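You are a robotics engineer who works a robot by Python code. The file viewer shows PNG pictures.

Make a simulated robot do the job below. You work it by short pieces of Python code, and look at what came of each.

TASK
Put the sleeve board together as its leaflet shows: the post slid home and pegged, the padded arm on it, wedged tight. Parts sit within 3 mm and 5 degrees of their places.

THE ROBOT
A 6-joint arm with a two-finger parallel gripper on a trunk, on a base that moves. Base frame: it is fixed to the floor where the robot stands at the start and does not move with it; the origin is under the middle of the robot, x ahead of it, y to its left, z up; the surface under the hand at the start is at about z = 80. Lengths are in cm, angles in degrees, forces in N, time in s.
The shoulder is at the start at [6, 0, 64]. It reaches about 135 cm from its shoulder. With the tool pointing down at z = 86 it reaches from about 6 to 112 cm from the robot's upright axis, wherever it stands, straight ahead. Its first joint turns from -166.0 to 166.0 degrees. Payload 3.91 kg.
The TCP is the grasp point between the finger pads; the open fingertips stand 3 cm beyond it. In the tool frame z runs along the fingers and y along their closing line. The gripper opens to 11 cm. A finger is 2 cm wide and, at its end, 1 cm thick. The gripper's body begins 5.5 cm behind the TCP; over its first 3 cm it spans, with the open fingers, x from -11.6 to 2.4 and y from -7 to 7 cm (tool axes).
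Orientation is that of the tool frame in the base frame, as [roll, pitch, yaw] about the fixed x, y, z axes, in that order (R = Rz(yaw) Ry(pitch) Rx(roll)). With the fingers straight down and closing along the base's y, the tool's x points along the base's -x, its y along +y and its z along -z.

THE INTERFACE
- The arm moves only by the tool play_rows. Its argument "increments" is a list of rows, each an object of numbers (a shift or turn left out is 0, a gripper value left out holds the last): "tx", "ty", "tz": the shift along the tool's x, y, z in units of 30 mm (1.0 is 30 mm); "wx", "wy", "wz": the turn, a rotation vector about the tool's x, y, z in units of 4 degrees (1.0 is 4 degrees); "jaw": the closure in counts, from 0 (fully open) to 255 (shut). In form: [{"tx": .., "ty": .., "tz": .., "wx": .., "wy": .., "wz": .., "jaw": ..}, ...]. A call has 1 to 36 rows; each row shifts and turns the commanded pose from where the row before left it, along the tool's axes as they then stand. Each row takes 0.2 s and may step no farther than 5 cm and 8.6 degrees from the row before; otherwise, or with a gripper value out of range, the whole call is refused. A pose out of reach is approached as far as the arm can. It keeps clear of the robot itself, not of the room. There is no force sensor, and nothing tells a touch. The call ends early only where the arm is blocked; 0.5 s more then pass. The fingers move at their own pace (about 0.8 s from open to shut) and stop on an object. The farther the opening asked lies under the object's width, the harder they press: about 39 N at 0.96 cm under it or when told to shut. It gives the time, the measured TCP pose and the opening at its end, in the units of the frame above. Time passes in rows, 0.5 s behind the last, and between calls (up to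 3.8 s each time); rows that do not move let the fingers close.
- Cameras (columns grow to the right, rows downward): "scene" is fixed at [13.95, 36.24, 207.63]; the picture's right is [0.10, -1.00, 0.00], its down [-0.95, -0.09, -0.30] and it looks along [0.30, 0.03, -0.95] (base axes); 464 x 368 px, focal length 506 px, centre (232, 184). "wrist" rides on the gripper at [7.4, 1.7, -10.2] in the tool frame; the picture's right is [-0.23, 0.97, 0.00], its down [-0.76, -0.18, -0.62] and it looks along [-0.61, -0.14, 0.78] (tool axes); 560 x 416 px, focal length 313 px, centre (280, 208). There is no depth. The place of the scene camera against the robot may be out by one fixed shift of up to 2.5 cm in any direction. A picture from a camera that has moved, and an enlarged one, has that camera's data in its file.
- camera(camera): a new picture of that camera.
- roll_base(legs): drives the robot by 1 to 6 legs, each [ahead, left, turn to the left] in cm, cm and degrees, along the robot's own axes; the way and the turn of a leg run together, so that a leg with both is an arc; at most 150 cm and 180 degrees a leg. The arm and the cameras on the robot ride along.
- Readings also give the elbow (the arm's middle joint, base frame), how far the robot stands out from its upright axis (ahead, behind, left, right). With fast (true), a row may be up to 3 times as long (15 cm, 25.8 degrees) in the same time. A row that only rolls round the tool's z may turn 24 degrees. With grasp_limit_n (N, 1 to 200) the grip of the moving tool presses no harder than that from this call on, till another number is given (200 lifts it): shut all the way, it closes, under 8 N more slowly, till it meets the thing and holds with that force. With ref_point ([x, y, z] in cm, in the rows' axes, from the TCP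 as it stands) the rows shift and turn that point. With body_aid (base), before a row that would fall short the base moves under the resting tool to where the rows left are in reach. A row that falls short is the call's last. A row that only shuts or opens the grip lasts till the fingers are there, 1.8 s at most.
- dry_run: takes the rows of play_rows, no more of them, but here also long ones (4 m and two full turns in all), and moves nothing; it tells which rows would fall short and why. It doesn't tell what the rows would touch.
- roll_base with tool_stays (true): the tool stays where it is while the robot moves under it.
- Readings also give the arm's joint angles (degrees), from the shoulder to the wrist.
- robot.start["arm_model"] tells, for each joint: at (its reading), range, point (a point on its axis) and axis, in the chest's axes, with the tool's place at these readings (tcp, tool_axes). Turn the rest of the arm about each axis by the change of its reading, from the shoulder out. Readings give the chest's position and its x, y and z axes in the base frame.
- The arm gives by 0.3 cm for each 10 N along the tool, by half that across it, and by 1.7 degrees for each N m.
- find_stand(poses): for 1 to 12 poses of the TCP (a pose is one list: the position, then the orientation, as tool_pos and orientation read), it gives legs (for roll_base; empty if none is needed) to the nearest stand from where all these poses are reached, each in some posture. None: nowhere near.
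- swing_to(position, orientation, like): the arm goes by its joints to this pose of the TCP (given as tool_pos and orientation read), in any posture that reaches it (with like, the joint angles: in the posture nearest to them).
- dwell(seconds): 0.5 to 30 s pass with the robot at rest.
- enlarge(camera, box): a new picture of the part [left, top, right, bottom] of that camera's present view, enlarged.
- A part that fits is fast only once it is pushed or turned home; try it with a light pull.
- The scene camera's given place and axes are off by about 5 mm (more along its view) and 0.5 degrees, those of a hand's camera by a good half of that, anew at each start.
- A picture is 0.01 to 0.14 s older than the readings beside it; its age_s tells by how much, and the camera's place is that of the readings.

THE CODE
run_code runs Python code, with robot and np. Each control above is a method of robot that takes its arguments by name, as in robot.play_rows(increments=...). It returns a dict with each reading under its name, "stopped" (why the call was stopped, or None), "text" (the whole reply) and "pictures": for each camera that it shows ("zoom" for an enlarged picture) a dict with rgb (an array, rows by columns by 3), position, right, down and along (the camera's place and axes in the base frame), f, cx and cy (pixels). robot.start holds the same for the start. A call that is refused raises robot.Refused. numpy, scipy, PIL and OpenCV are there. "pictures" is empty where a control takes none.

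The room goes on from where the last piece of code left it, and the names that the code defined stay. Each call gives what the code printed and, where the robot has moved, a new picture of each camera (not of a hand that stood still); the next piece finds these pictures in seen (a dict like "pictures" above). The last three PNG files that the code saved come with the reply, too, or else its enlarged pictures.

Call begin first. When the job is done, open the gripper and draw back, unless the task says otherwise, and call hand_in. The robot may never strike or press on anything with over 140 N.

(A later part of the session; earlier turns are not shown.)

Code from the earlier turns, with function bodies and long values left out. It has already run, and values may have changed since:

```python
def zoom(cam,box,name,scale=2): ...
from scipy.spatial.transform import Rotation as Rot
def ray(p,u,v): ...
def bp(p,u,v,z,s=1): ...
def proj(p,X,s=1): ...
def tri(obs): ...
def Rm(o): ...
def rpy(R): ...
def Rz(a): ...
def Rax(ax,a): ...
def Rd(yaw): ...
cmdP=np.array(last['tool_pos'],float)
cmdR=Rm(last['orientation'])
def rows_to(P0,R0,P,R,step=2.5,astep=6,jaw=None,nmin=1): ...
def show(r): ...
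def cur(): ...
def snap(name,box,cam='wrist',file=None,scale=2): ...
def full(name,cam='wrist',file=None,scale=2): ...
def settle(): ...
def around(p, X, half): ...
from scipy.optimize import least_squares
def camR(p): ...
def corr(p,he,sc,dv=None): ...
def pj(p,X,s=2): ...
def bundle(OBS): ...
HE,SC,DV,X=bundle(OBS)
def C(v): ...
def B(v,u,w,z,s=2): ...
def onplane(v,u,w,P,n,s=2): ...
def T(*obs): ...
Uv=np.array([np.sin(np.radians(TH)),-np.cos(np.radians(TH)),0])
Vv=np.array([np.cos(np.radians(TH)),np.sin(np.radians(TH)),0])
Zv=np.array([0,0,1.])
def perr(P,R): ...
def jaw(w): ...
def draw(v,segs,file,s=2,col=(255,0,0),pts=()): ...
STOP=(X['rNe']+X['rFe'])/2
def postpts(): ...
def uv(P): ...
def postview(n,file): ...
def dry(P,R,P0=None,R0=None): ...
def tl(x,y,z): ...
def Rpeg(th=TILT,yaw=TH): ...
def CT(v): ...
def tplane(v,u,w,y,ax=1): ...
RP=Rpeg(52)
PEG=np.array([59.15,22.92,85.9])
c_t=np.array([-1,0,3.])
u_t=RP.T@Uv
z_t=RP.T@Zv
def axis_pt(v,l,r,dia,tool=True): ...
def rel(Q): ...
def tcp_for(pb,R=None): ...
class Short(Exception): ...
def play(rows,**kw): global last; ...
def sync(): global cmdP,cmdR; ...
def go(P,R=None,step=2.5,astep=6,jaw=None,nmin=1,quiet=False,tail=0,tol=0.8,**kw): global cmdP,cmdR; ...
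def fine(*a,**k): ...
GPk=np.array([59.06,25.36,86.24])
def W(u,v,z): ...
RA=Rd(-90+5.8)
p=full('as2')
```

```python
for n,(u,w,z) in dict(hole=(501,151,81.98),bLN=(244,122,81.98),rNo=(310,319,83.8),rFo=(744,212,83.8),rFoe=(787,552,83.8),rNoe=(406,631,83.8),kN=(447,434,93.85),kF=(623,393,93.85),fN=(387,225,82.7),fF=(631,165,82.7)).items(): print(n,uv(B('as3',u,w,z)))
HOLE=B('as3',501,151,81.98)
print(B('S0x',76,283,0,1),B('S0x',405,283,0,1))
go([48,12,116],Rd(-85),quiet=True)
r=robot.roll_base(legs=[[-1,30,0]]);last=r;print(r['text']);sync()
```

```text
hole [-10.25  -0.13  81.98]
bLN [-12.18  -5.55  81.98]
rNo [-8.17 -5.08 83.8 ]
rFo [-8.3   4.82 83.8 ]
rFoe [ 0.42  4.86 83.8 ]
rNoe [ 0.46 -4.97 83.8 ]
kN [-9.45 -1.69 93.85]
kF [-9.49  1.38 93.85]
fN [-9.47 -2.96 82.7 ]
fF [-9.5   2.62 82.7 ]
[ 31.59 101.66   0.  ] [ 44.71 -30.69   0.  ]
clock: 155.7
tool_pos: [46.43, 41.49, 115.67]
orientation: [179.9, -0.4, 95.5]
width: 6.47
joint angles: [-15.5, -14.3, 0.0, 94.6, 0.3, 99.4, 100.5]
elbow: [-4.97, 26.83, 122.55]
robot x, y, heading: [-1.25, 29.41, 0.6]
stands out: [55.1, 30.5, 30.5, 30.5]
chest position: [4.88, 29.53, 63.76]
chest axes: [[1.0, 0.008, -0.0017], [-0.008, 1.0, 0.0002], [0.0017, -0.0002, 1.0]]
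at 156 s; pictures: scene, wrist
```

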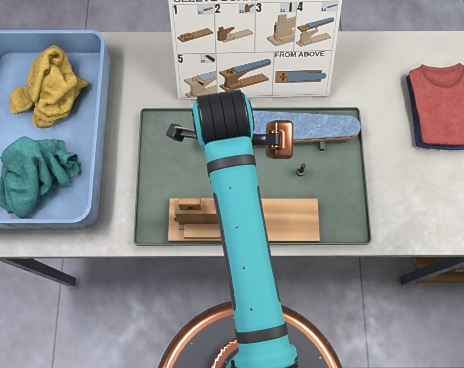

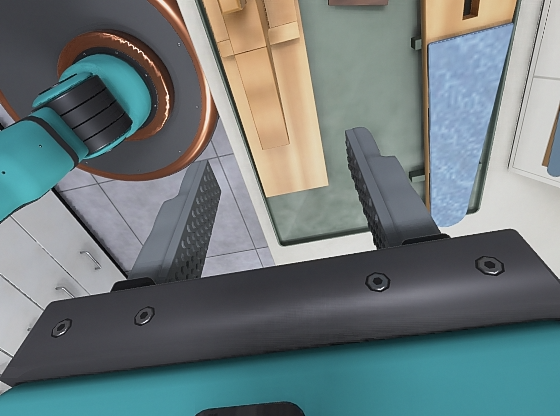

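```python
def drypath(L):
    rows=[];P0,R0=cmdP,cmdR
    for P,R in L:
        P=np.array(P,float);rows+=rows_to(P0,R0,P,R,step=12,astep=20);P0,R0=P,R
    print(len(rows),'rows',[len(rows)]);return robot.dry_run(increments=rows)['text']
tg=tcp_for(HOLE-2.0*Uv+[0,0,3]);print(tg)
print(drypath([([57,28,102],Rpeg(35)),([58.5,27,92],RP),(GPk,RP),(GPk+[0,0,7],RP),([56,58.5,94],RP),([tg[0],58.5,94],RP),(tg,RP),(tcp_for(HOLE-[0,0,1.5]),RP)]))
go([55,50,108],Rd(-85),quiet=True);show(settle())
p=full('o1');snap('o2',around(p,[58,45,82],18))
draw('o2',[],'a.png',pts=[X[k] for k in ('sLN','sLF','sRN','sRF','aLN','aLF','wnL','wnR','wkL','wkR')])
```

```text
[42.4  58.11 90.89]
12 rows [12]
every row is in reach
t 157.8 pos [ 55.15  50.28 108.21] rpy [-179.8   -0.2   95. ] w 6.47 q [-21.8, -5.0, 0.0, 94.2, 0.2, 90.6, 107.2] stopped None
at 158 s; pictures: scene, wrist, a.png
```

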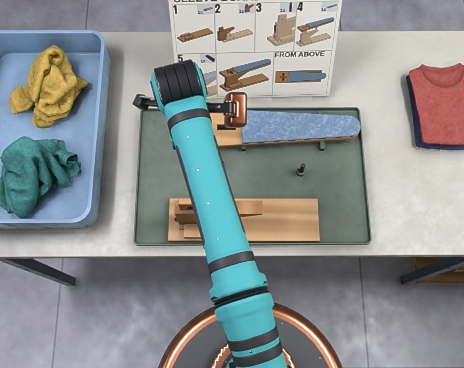

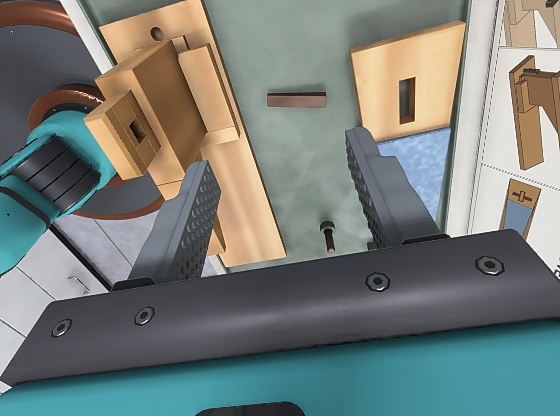

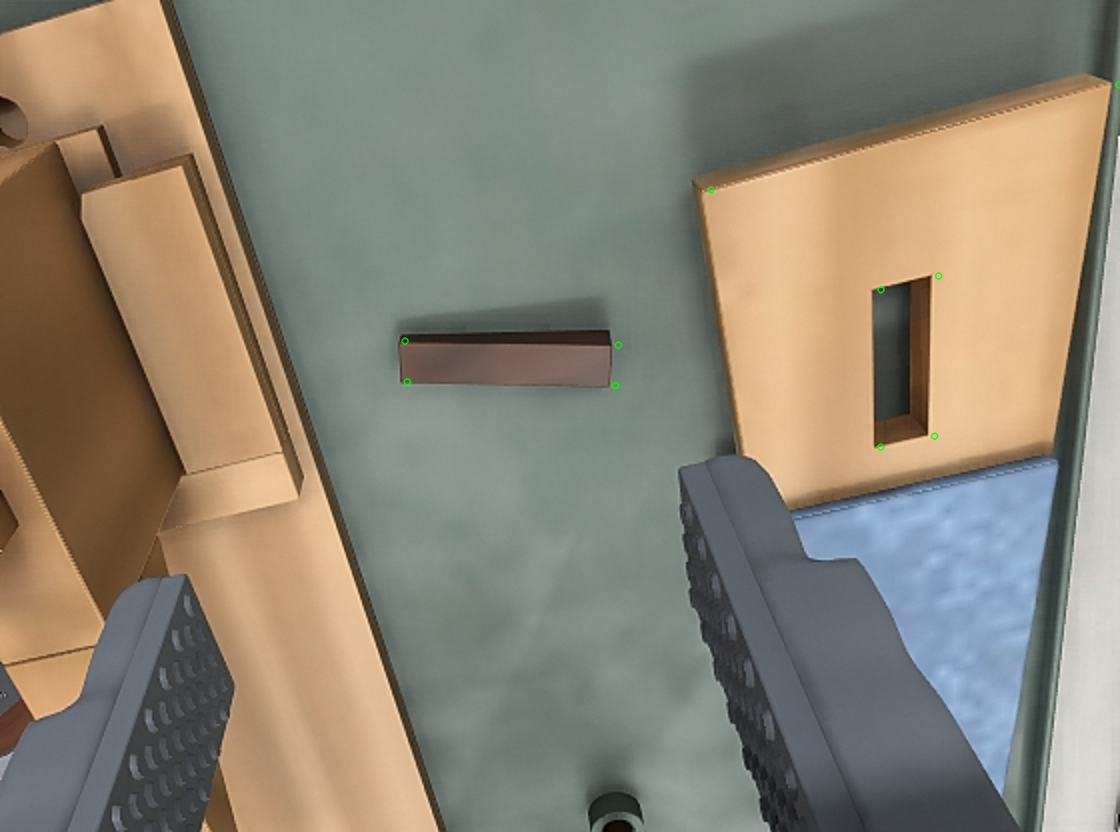

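```python
go([57,28,103],Rpeg(30),quiet=True,jaw=jaw(3.2))
go(GPk+[0,0,5]-2*Uv,RP,step=1.5,astep=4,quiet=True)
go(GPk+[0,0,2]-1*Uv,step=1,quiet=True);fine(n=2,tp=0.12,ta=0.3)
go(GPk+[0,0,-0.15],step=0.6,tail=2)
snap('pg11',[180,60,374,204],file='a.png')
p=full('sc',cam='scene');snap('pg12',around(p,PEG,9.5),cam='scene')
P,R=cur()
segs=[]
for y in (-1.6,1.6):
    segs+=[(tl(-1,y,3),tl(1,y,3)),(tl(-1,y,3),tl(-1,y,-3)),(tl(1,y,3),tl(1,y,-3))]
draw('pg12',segs,'b.png',pts=[PEG])
```

```text
t 166.4 pos [59.01 26.34 88.18] rpy [-179.6   52.4   95.4] w 3.19 q [-13.3, -0.7, 0.0, 119.6, -52.9, 79.0, 118.1] stopped None
  fine err [ 0.04 -0.02 -0.06] [-0.42  0.21 -0.17]
t 167.7 pos [59.22 25.26 85.87] rpy [-179.6   52.4   95.4] w 3.19 q [-12.2, 0.2, 0.0, 121.2, -53.8, 76.8, 119.6] stopped None
  err [ 0.16 -0.1  -0.22] [-0.42  0.21 -0.17]
at 168 s; pictures: scene, wrist, a.png, b.png
```

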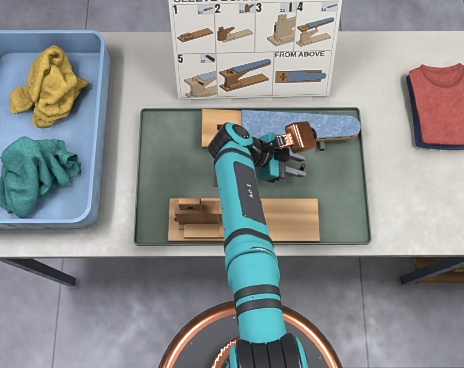

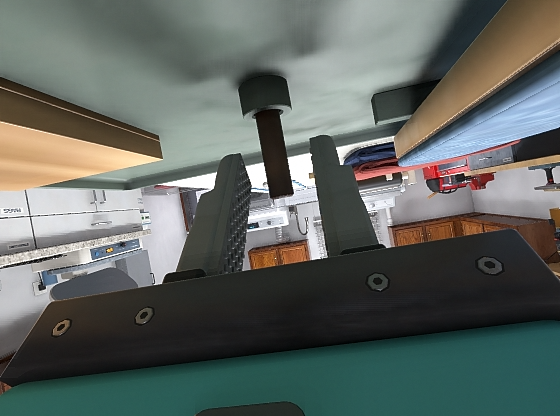

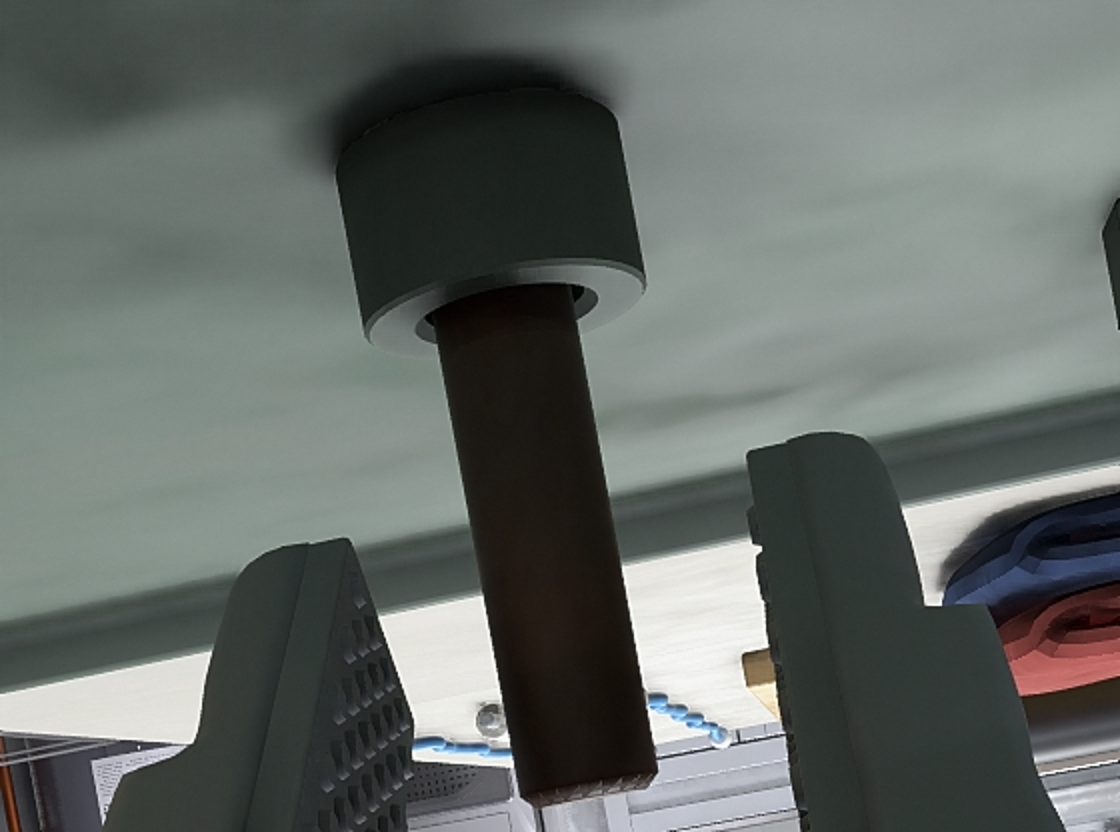

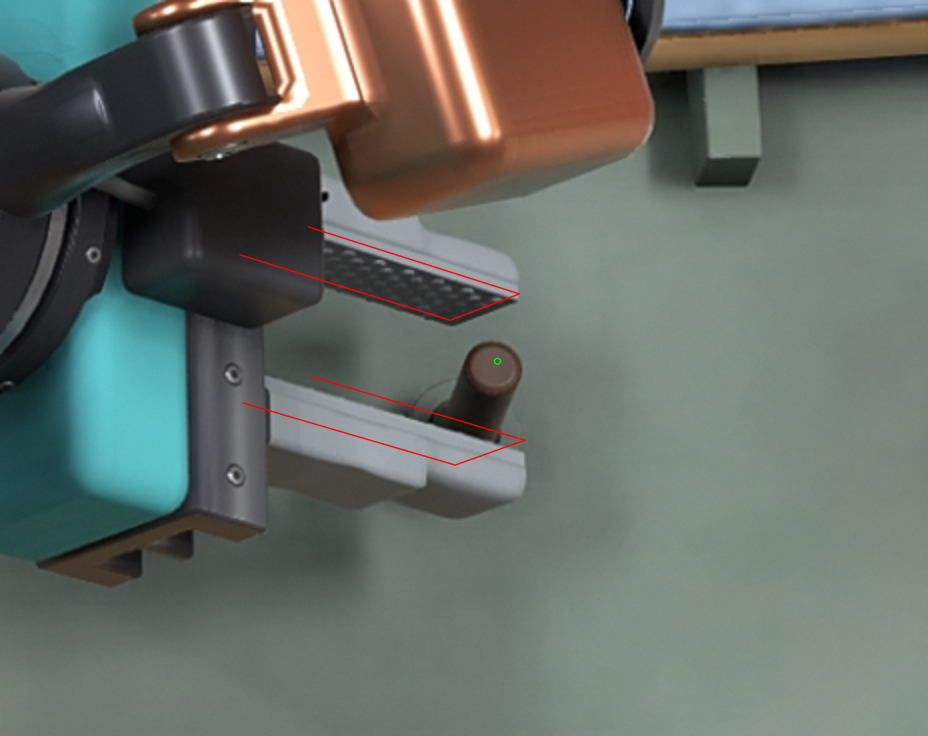

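```python
qs=[]
for (u,w) in ((589,787),(505,300)):
    o,d=ray(CT('pg11'),u/2,w/2);Q=o+d*((c_t-0.6*u_t-o)@u_t)/(d@u_t);qs.append(rel(Q));print(rel(Q))
dy=np.mean([q[1] for q in qs])
go(cmdP+(dy-0.02)*RP[:,1]-0.08*Uv,tail=2)
show(play([dict(jaw=jaw(1.9))]+[dict(tx=0.0)]))
show(play([dict(jaw=255)]+[dict(tx=0.0)]*3,grasp_limit_n=22))
snap('pg13',[200,40,360,199],file='a.png')
p=full('sc',cam='scene');snap('pg14',around(p,PEG,9.5),cam='scene',file='c.png')
go(cmdP+[0,0,2.5],step=0.4,tail=1)
go(cmdP+[0,0,5],step=1,tail=2)
snap('pg15',[200,40,360,199],file='b.png');
```

```text
[-0.6  -0.23  0.81]
[-0.6  -0.18 -3.38]
t 168.4 pos [58.95 25.42 85.92] rpy [-179.6   52.4   95.4] w 3.19 q [-12.4, 0.0, 0.0, 121.4, -53.7, 76.9, 119.7] stopped None
  err [ 0.12  0.   -0.17] [-0.42  0.21 -0.17]
t 169.2 pos [58.95 25.29 85.93] rpy [-179.5   52.4   95.5] w 1.86 q [-12.3, 0.0, 0.0, 121.4, -53.7, 76.9, 119.6] stopped None
t 170.8 pos [58.95 25.34 85.91] rpy [180.   52.5  95.2] w 1.06 q [-12.4, 0.0, 0.0, 121.6, -54.0, 76.7, 120.0] stopped None
t 172.7 pos [58.92 25.5  88.43] rpy [-180.    52.5   95.2] w 1.06 q [-12.5, -1.2, 0.0, 119.8, -53.4, 78.5, 117.6] stopped None
  err [ 0.09  0.08 -0.16] [-0.5  -0.05 -0.05]
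t 174.2 pos [58.77 25.42 93.38] rpy [-179.9   52.5   95.3] w 1.06 q [-12.5, -3.0, 0.0, 116.2, -52.6, 81.8, 113.2] stopped None
  err [-0.06  0.   -0.21] [-0.5   0.01 -0.03]
at 174 s; pictures: scene, wrist, a.png, c.png, b.png
```

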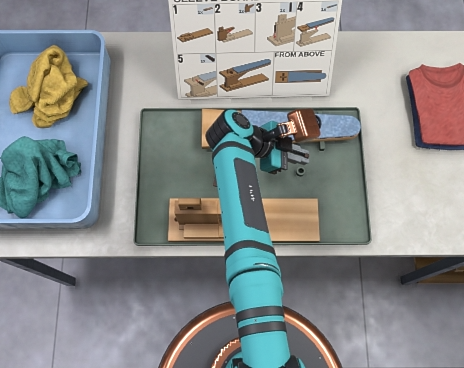

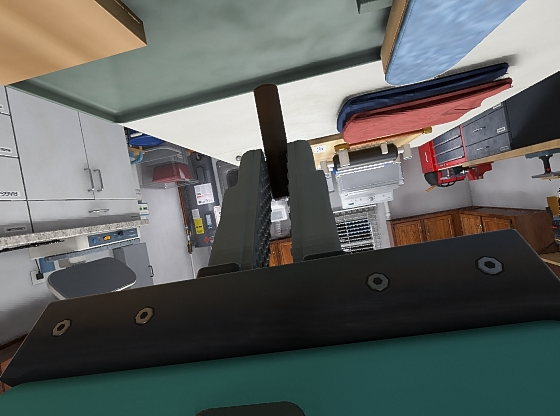

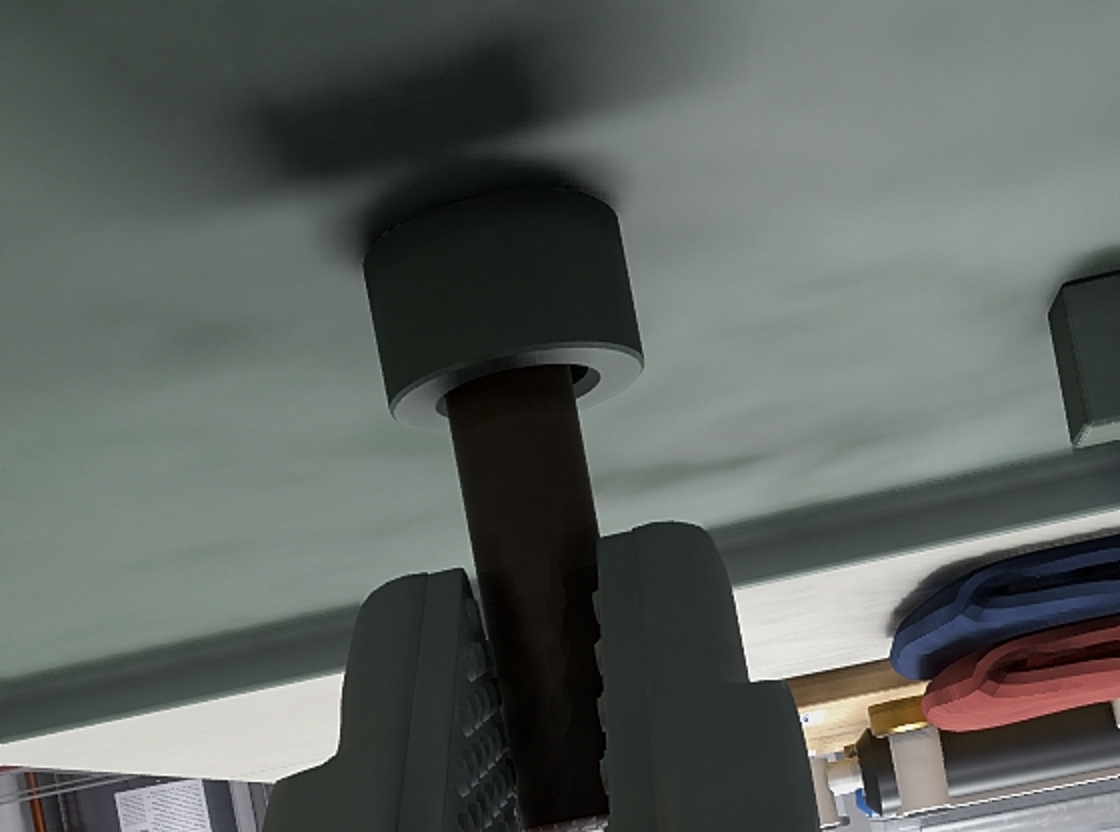

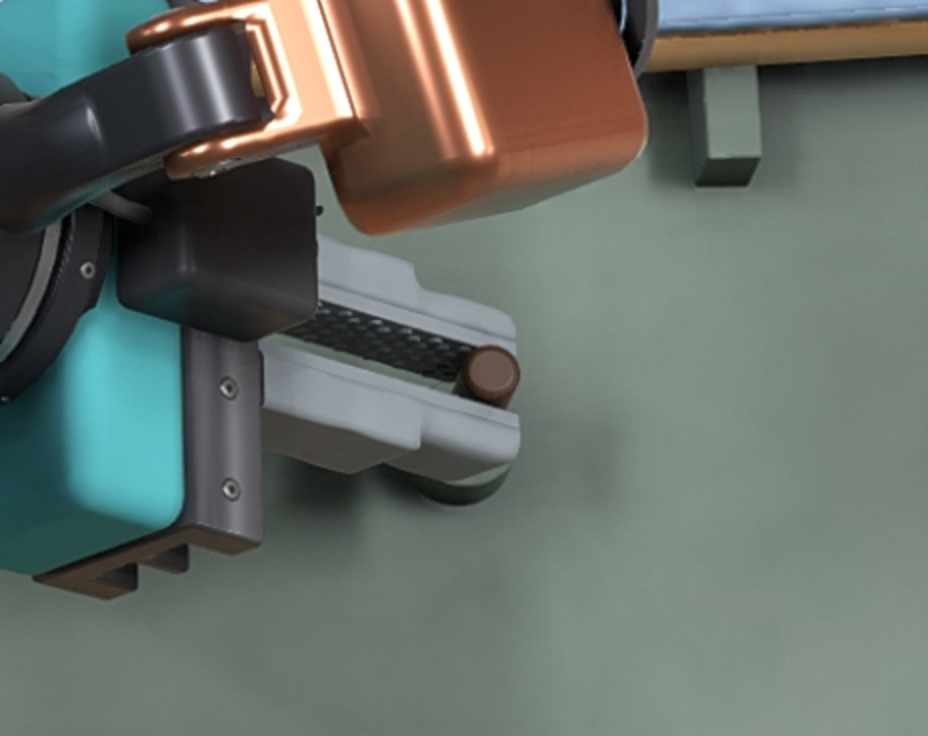

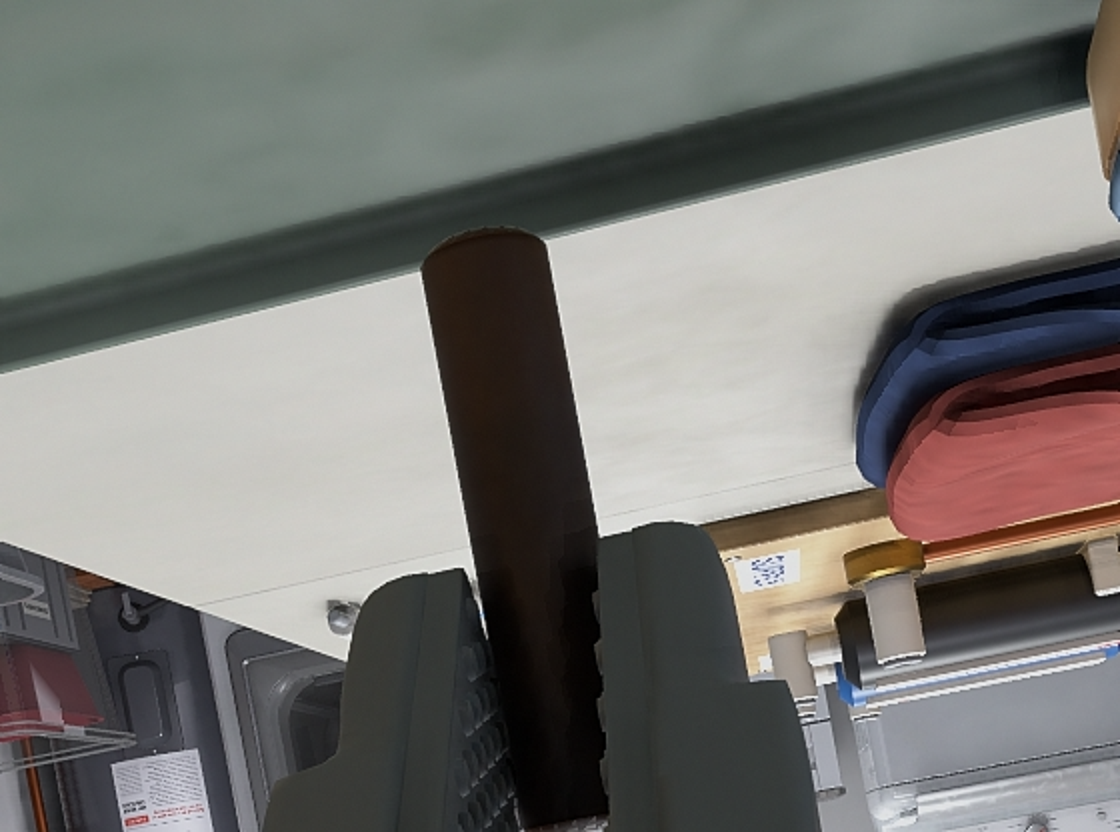

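```python
PB=c_t-0.70*u_t-4.62*z_t;print(RP@PB)
t1=tcp_for(HOLE-1.6*Uv+[0,0,6.5]);print(t1)
go([57,45,94],RP)
go(t1+12*Vv)
go(t1+4*Vv,step=1.5,tail=1)
full('ph1',file='a.png');
```

```text
[ 0.21 -2.27 -5.68]
[42.45 57.57 94.16]
t 177.1 pos [57.17 44.9  93.57] rpy [-179.9   52.6   95.3] w 1.06 q [-31.4, 2.5, 0.0, 109.9, -45.5, 95.4, 124.0] stopped None
  err [ 0.17 -0.1  -0.43] [-0.6   0.01 -0.03]
t 178.8 pos [54.46 58.38 93.82] rpy [-179.9   52.3   95.3] w 1.06 q [-42.6, 8.0, 0.0, 103.1, -40.0, 103.3, 130.8] stopped None
  err [ 0.06 -0.28 -0.34] [-0.3   0.03 -0.03]
t 180.6 pos [46.4  57.8  93.86] rpy [179.9  52.2  95.4] w 1.06 q [-47.5, 2.4, 0.0, 109.7, -37.1, 105.3, 135.1] stopped None
  err [-0.03 -0.13 -0.3 ] [-0.19 -0.08  0.23]
at 181 s; pictures: scene, wrist, a.png
```

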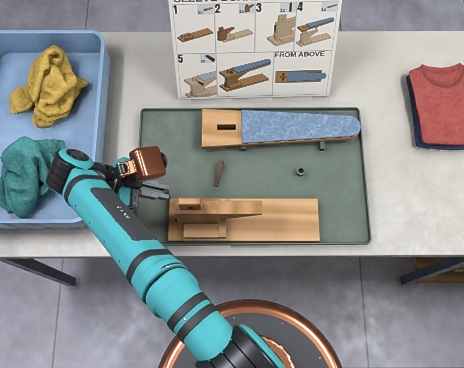

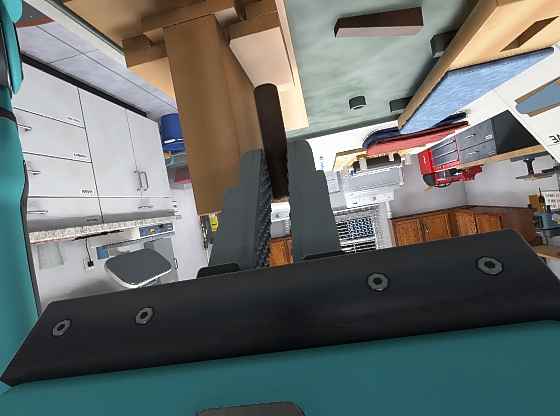

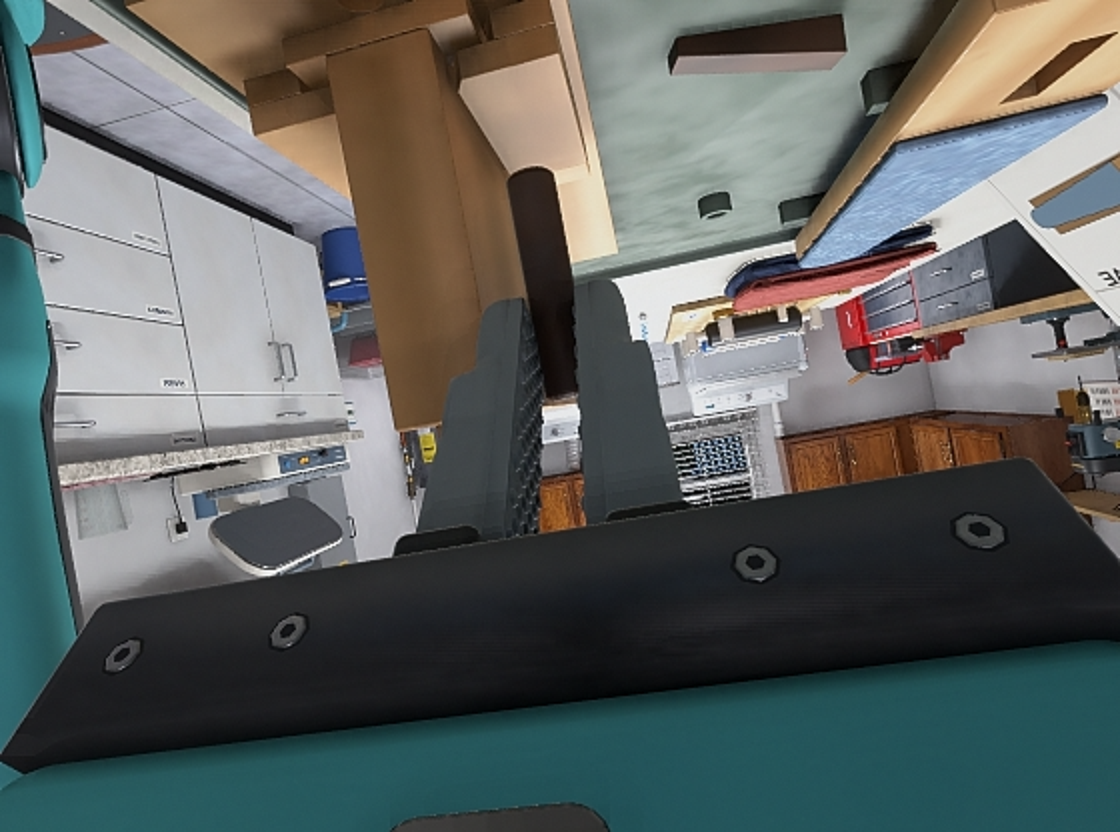

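```python
go(t1,step=1.2,quiet=True)
go(tcp_for(HOLE-0.7*Uv+[0,0,3.0]),step=0.8,quiet=True);fine(n=2,tp=0.12,ta=0.35)
snap('ph2',[180,0,360,134],file='a.png')
snap('ph3',[70,150,220,269],cam='scene',file='b.png');
```

```text
t 183.7 pos [42.63 56.66 90.56] rpy [-179.9   52.3   95.2] w 1.06 q [-49.5, 0.3, 0.0, 115.9, -35.2, 103.1, 139.1] stopped None
  fine err [ 0.1  -0.01 -0.1 ] [-0.3   0.03 -0.13]
at 184 s; pictures: scene, wrist, a.png, b.png
```

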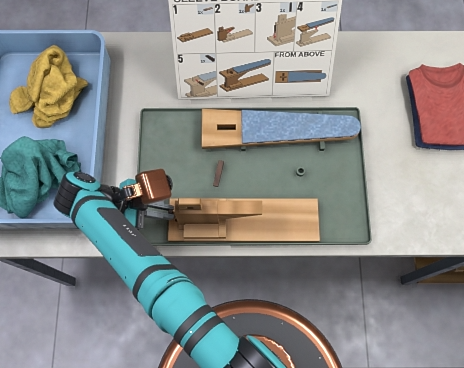

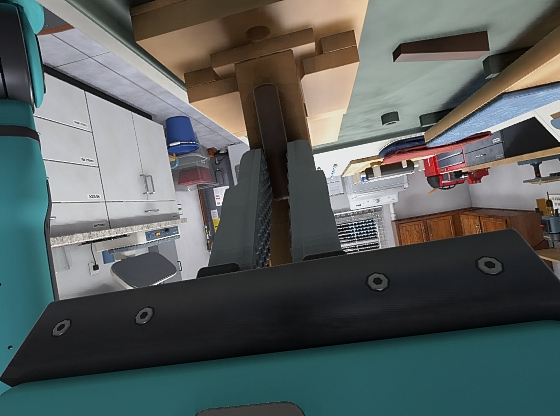

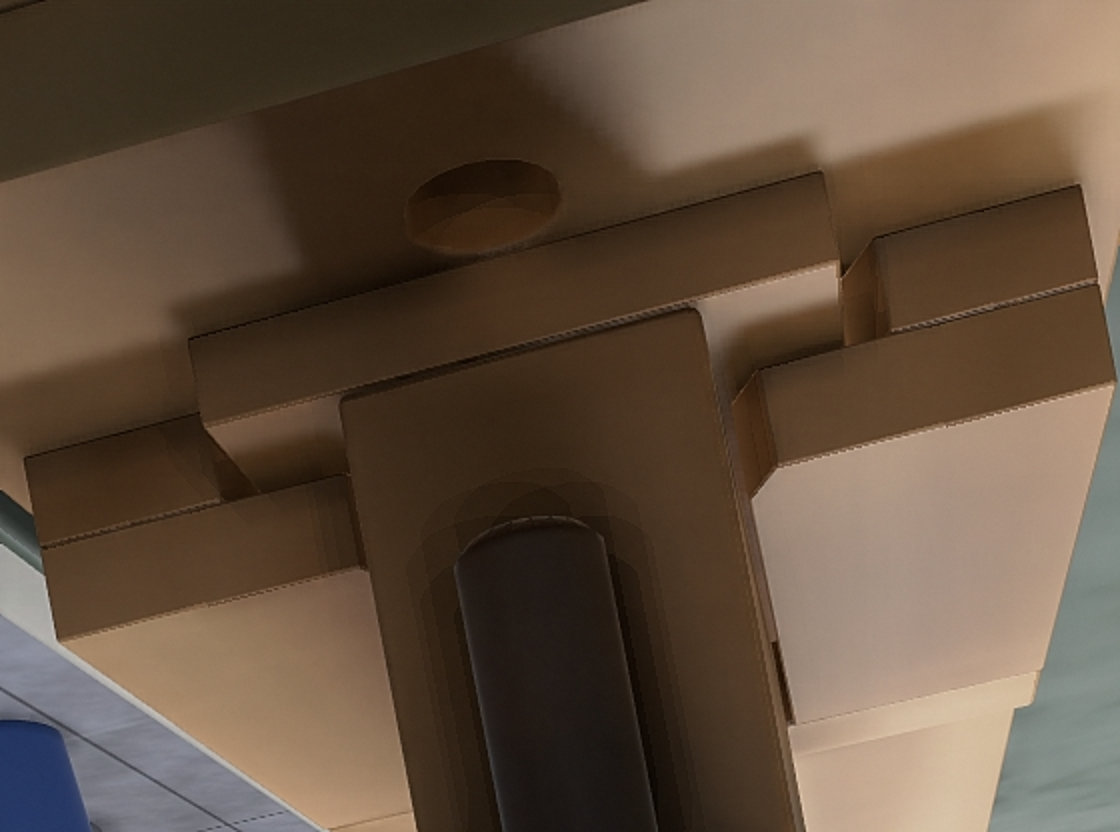

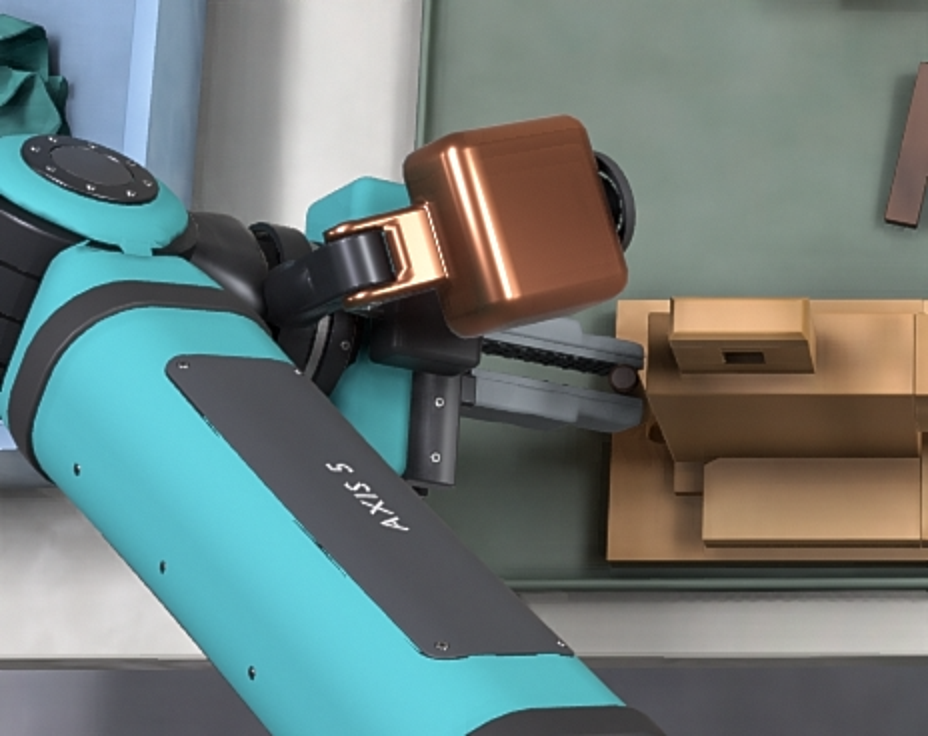

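```python
def pnp(v,pairs,R0,t0,prior=0.3):
    # object pose in the tool frame: Xt=R@Xo+t ; prior (deg) on the rotation
    p=CT(v);Xo=np.array([a for a,b in pairs],float);U=np.array([b for a,b in pairs],float)
    def f(x):
        R=Rot.from_rotvec(np.radians(x[3:])).as_matrix()@R0
        return np.concatenate([((pj(p,Xo@R.T+t0+x[:3])-U)/2).ravel(),x[3:]/prior])
    s=least_squares(f,np.zeros(6),loss='soft_l1');x=s.x
    print('pnp res px',np.round(s.fun[:-3]*2,0),'d',x)
    return Rot.from_rotvec(np.radians(x[3:])).as_matrix()@R0,t0+x[:3]
RB=np.stack([Uv,Vv,Zv],1)
def board_guess():
    P,R=cur();return R.T@RB,R.T@(HOLE+10.7*Uv-P)
R0,t0=board_guess()
Rb,tb=pnp('ph2',[((-8.68,-4.97,0),(25,459)),((-8.68,-4.97,1.8),(58,641)),((-8.68,4.97,0),(1080,185)),((-8.68,4.97,1.8),(1113,384)),((0,4.97,1.8),(1043,668)),((-8.68,1.96,1.8),(777,466)),((-10.7,0,0),(483,206)),((-9.95,-2.79,0),(189,339)),((-9.95,2.79,0),(822,171))],R0,t0,prior=0.5)
o,d=ray(CT('ph2'),(456+604)/4,(565+535)/4);PBm=o+d*((c_t-0.70*u_t-o)@u_t)/(d@u_t);print('peg chamfer centre',rel(PBm),rel(axis_pt('ph2',(456,565),(604,535),1.17)))
print('peg in board frame',Rb.T@(PBm-tb),'corner',Rb.T@(c_t-tb),'axis',Rb.T@(Rax([0,1,0],0)@z_t))
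```

```text
pnp res px [-1. -3.  1.  2. -3. -3.  1.  1. -0.  1. -1.  1. -1.  4.  2. -1.  3. -2.] d [-0.01  0.13 -0.11 -0.28 -0.06 -0.16]
peg chamfer centre [-0.7  -0.06 -4.47] [-0.84 -0.05 -4.42]
peg in board frame [-11.27  -0.04   2.99] corner [-10.59   0.02   7.47] axis [-0.  0.  1.]
at 184 s; pictures: none, as the robot has not moved
```

```python
go(cmdP+0.45*Uv+0.03*Vv-[0,0,1.0],step=0.3,quiet=True)
go(cmdP-[0,0,1.4],step=0.35,tail=2)
snap('ph4',[180,10,360,144],file='a.png')
snap('ph5',[140,180,217,241],cam='scene',file='b.png');
```

```text
t 186.4 pos [42.69 56.18 88.1 ] rpy [-179.9   52.3   95.2] w 1.06 q [-49.2, 1.1, 0.0, 117.7, -35.1, 100.8, 140.4] stopped None
  err [ 0.09 -0.04 -0.16] [-0.3   0.03 -0.13]
at 186 s; pictures: scene, wrist, a.png, b.png
```

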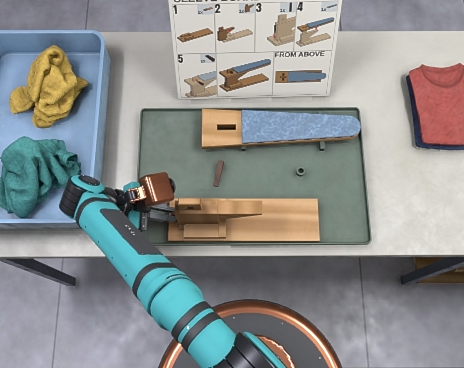

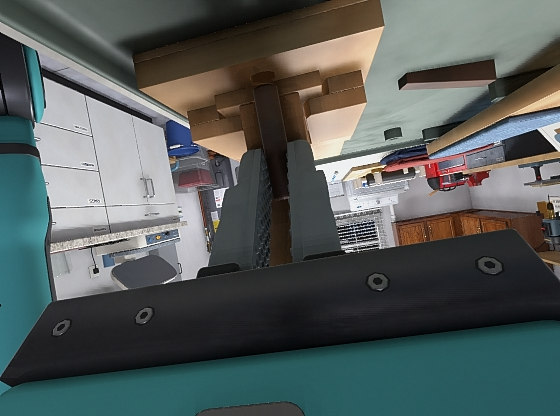

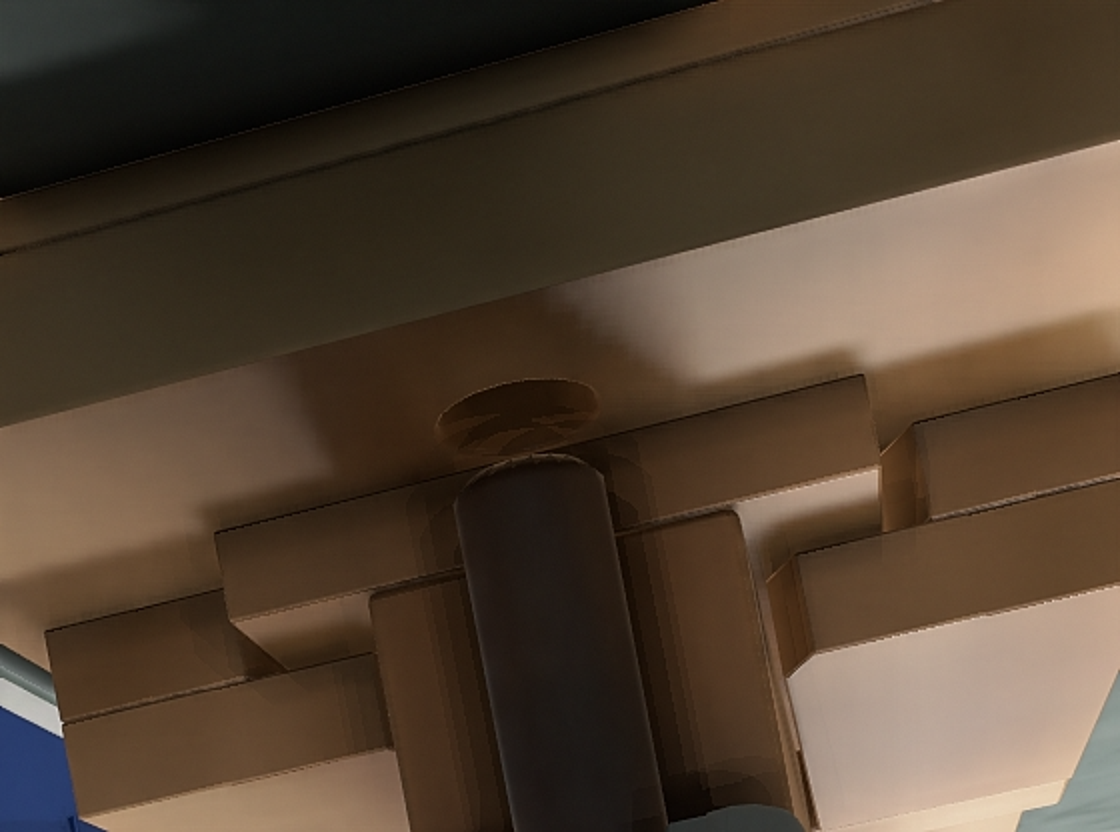

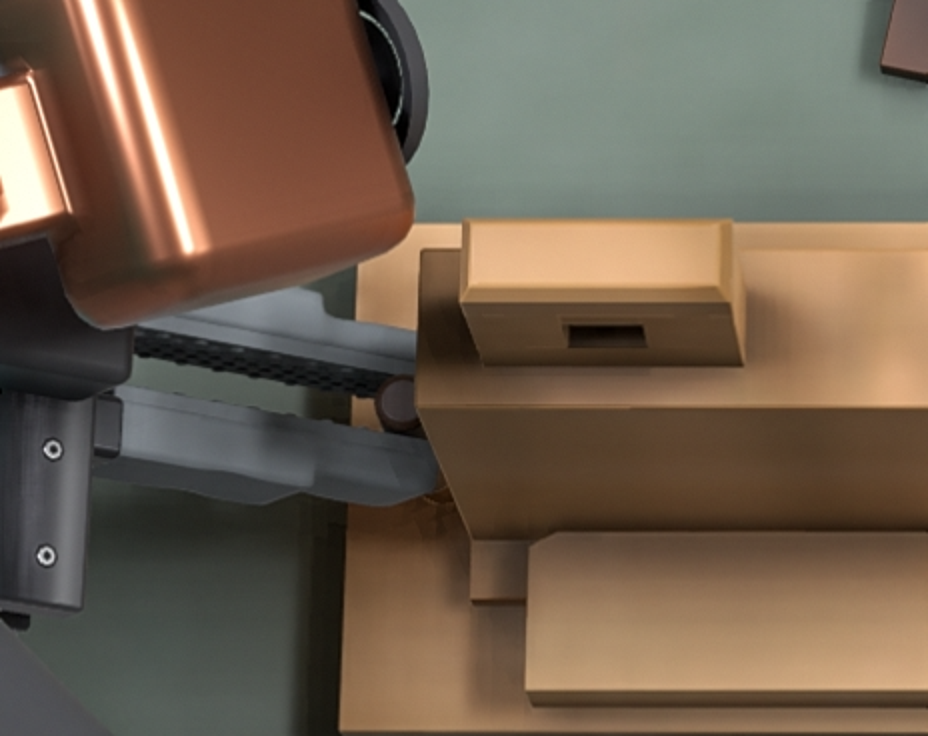

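```python
R0,t0=board_guess()
Rb,tb=pnp('ph4',[((-8.68,-4.97,0),(46,632)),((-8.68,-4.97,1.8),(79,818)),((-8.68,1.96,1.8),(817,652)),((-10.7,0,0),(518,416)),((-9.95,-2.79,0),(216,533)),((-9.95,2.79,0),(863,374)),((0,4.97,1.8),(1073,778))],R0,t0,prior=0.5)
print('peg in board frame',Rb.T@(PBm-tb),'corner',Rb.T@(c_t-tb))
print('peg top by scene',uv(B('ph5',404,404,88.0)),'post back top',uv(B('ph5',416,407,93.85)),'foot',uv(B('ph5',471,540,82.7)),uv(B('ph5',527,690,83.8)))
```

```text
pnp res px [-1. -1.  2.  2. -3.  1. -2.  2.  2. -2.  4. -4. -1.  0.] d [-0.01  0.07  0.03 -0.21 -0.17 -0.3 ]
peg in board frame [-10.89   0.03   0.64] corner [-10.2    0.08   5.11]
peg top by scene [-10.4   -0.17  88.  ] post back top [-9.47 -1.72 93.85] foot [-9.51 -1.73 82.7 ] [-8.12 -5.12 83.8 ]
at 186 s; pictures: none, as the robot has not moved
```

```python
go(cmdP+0.15*Uv-0.02*Vv,tail=1)
go(cmdP-[0,0,1.1],step=0.2,tail=2)
snap('ph6',[180,30,360,164],file='a.png');
```

```text
t 186.9 pos [42.77 56.1  88.07] rpy [-179.9   52.3   95.2] w 1.06 q [-49.1, 1.0, 0.0, 117.8, -35.2, 100.8, 140.4] stopped None
  err [ 0.17  0.03 -0.19] [-0.3   0.03 -0.13]
t 188.6 pos [42.83 55.94 86.95] rpy [-179.9   52.4   95.3] w 1.06 q [-49.1, 1.5, 0.0, 118.5, -35.2, 99.9, 141.0] stopped None
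  err [ 0.23 -0.13 -0.21] [-0.4   0.02 -0.03]
at 189 s; pictures: scene, wrist, a.png
```

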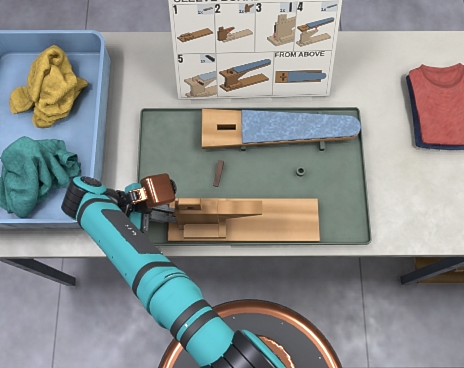

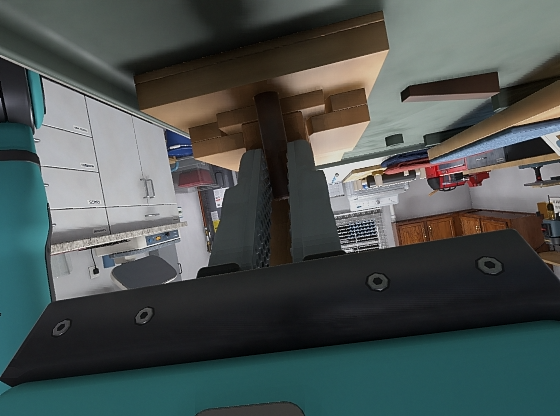

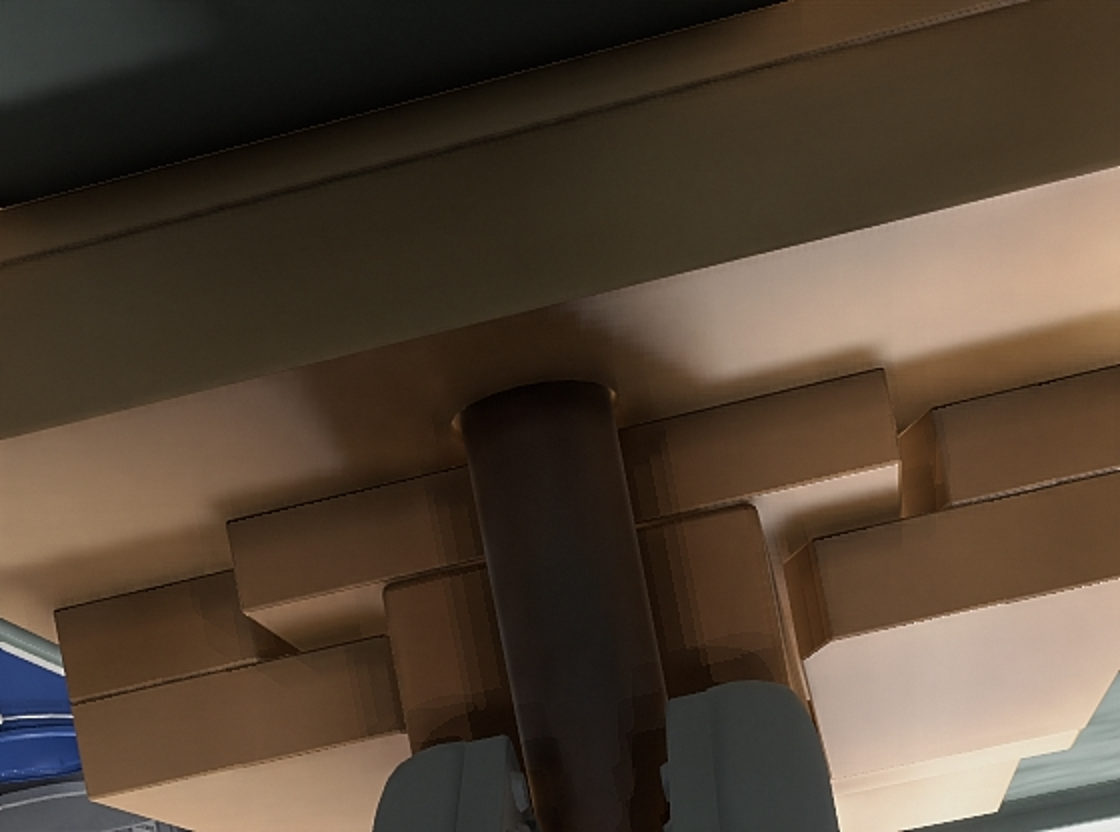

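```python
go(cmdP-[0,0,0.55],step=0.15,tail=2)
snap('ph7',[190,70,380,211],file='a.png')
go(cmdP-[0,0,0.45],step=0.12,tail=2)
snap('ph8',[190,70,380,211],file='b.png');
```

```text
t 189.9 pos [42.78 56.04 86.41] rpy [-180.    52.5   95.4] w 1.06 q [-49.2, 1.7, 0.0, 118.9, -35.2, 99.5, 141.4] stopped None
  err [ 0.18 -0.03 -0.2 ] [-0.5  -0.05  0.15]
t 191.2 pos [42.62 56.08 86.3 ] rpy [179.7  52.7  95.2] w 1.06 q [-49.3, 1.8, 0.0, 119.1, -35.3, 99.4, 141.8] stopped None
  err [0.02 0.01 0.14] [-0.68 -0.25  0.19]
at 191 s; pictures: scene, wrist, a.png, b.png
```

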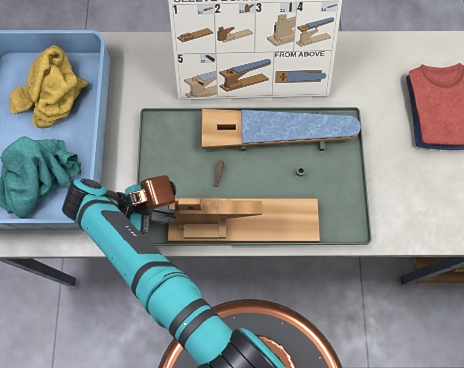

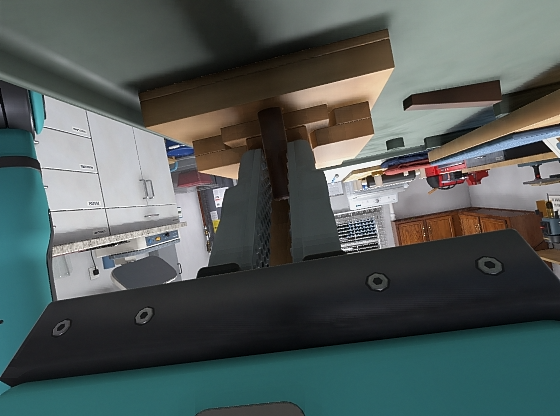

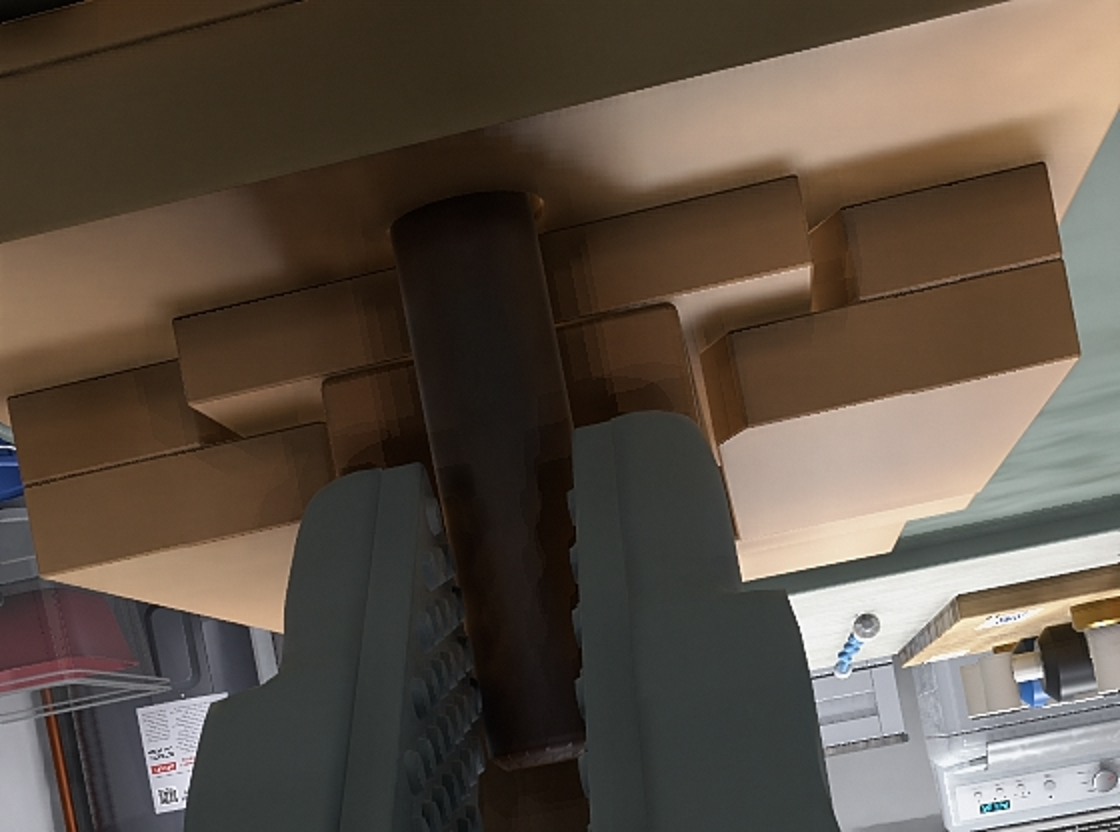

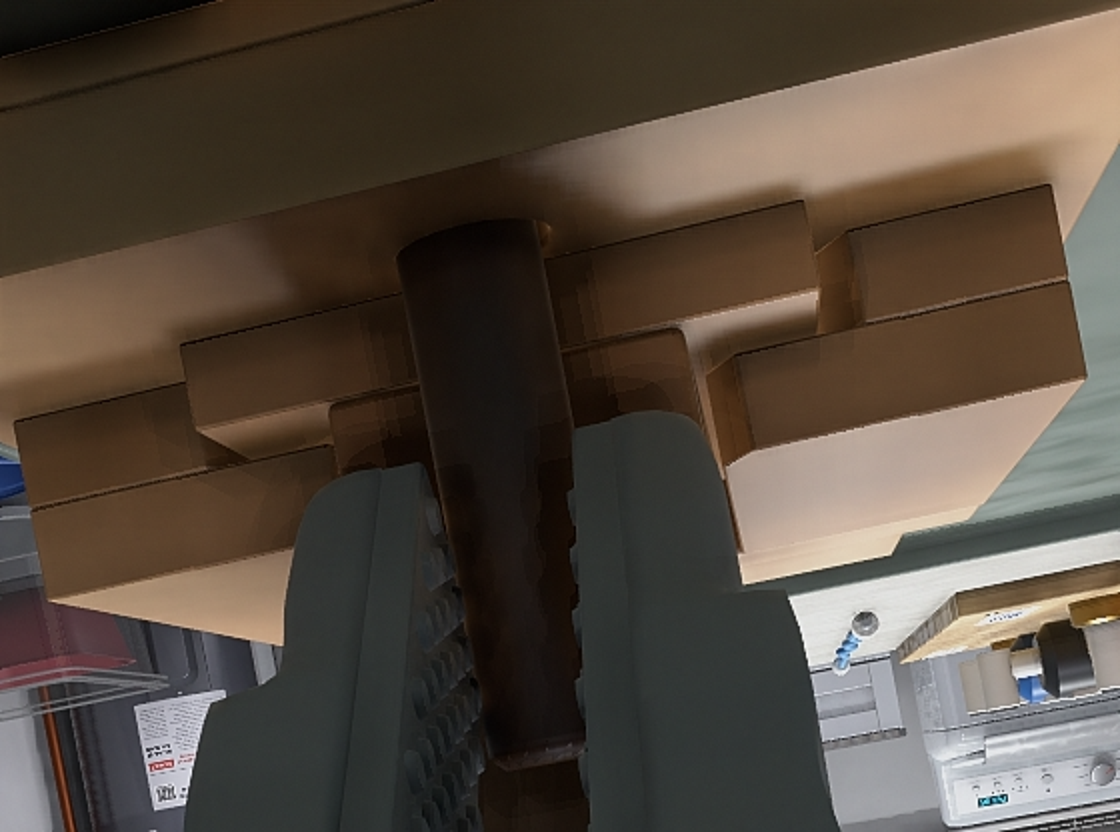

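```python
R0,t0=board_guess()
Rb,tb=pnp('ph8',[((-8.68,-4.97,0),(14,422)),((-8.68,-4.97,1.8),(49,600)),((-8.68,1.96,1.8),(755,449)),((-8.68,4.97,0),(1051,184)),((-8.68,4.97,1.8),(1086,377)),((-9.95,-2.79,0),(180,345)),((-9.95,2.79,0),(803,200)),((0,4.97,1.8),(985,503))],R0,t0,prior=0.5)
print('peg chamfer in board frame',Rb.T@(PBm-tb))
go(cmdP-[0,0,0.25],step=0.12,tail=2)
snap('ph9',[190,70,380,211],file='a.png')
go(cmdP+[0,0,0.4],step=0.2,tail=1)
show(play([dict(jaw=jaw(3.0))]+[dict(tx=0.0)]))
go(cmdP+[0,0,2.5]-0.5*Uv,step=0.6,quiet=True)
snap('ph10',[170,10,400,181],file='b.png')
go(cmdP+[0,0,3]-1.0*Uv,step=1,tail=1);
```

```text
pnp res px [-0. -1.  0.  3. -2.  3. -2. -2. -0.  3.  3. -1.  4. -3.  0. -0.] d [ 0.05  0.13 -0.01 -0.46  0.11 -0.41]
peg chamfer in board frame [-10.7   -0.02  -1.17]
t 192.3 pos [42.64 56.12 86.27] rpy [179.9  53.   95.3] w 1.06 q [-49.3, 2.0, 0.0, 119.1, -35.4, 99.5, 141.8] stopped None
  err [0.04 0.05 0.36] [-0.99 -0.15  0.13]
t 193.2 pos [42.64 56.08 86.3 ] rpy [-179.9   52.5   95.5] w 1.06 q [-49.2, 1.8, 0.0, 119.1, -35.1, 99.3, 141.6] stopped None
  err [ 0.04  0.01 -0.01] [-0.5   0.01  0.17]
t 194.0 pos [42.66 56.02 86.21] rpy [-179.8   52.5   95.6] w 3.07 q [-49.2, 1.9, 0.0, 119.2, -35.1, 99.3, 141.6] stopped None
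t 196.7 pos [42.49 57.54 91.58] rpy [-179.8   52.6   95.5] w 3.07 q [-50.4, 0.7, 0.0, 114.3, -35.1, 104.7, 139.0] stopped None
  err [ 0.03 -0.03 -0.23] [-0.61  0.07  0.09]
at 197 s; pictures: scene, wrist, a.png, b.png
```

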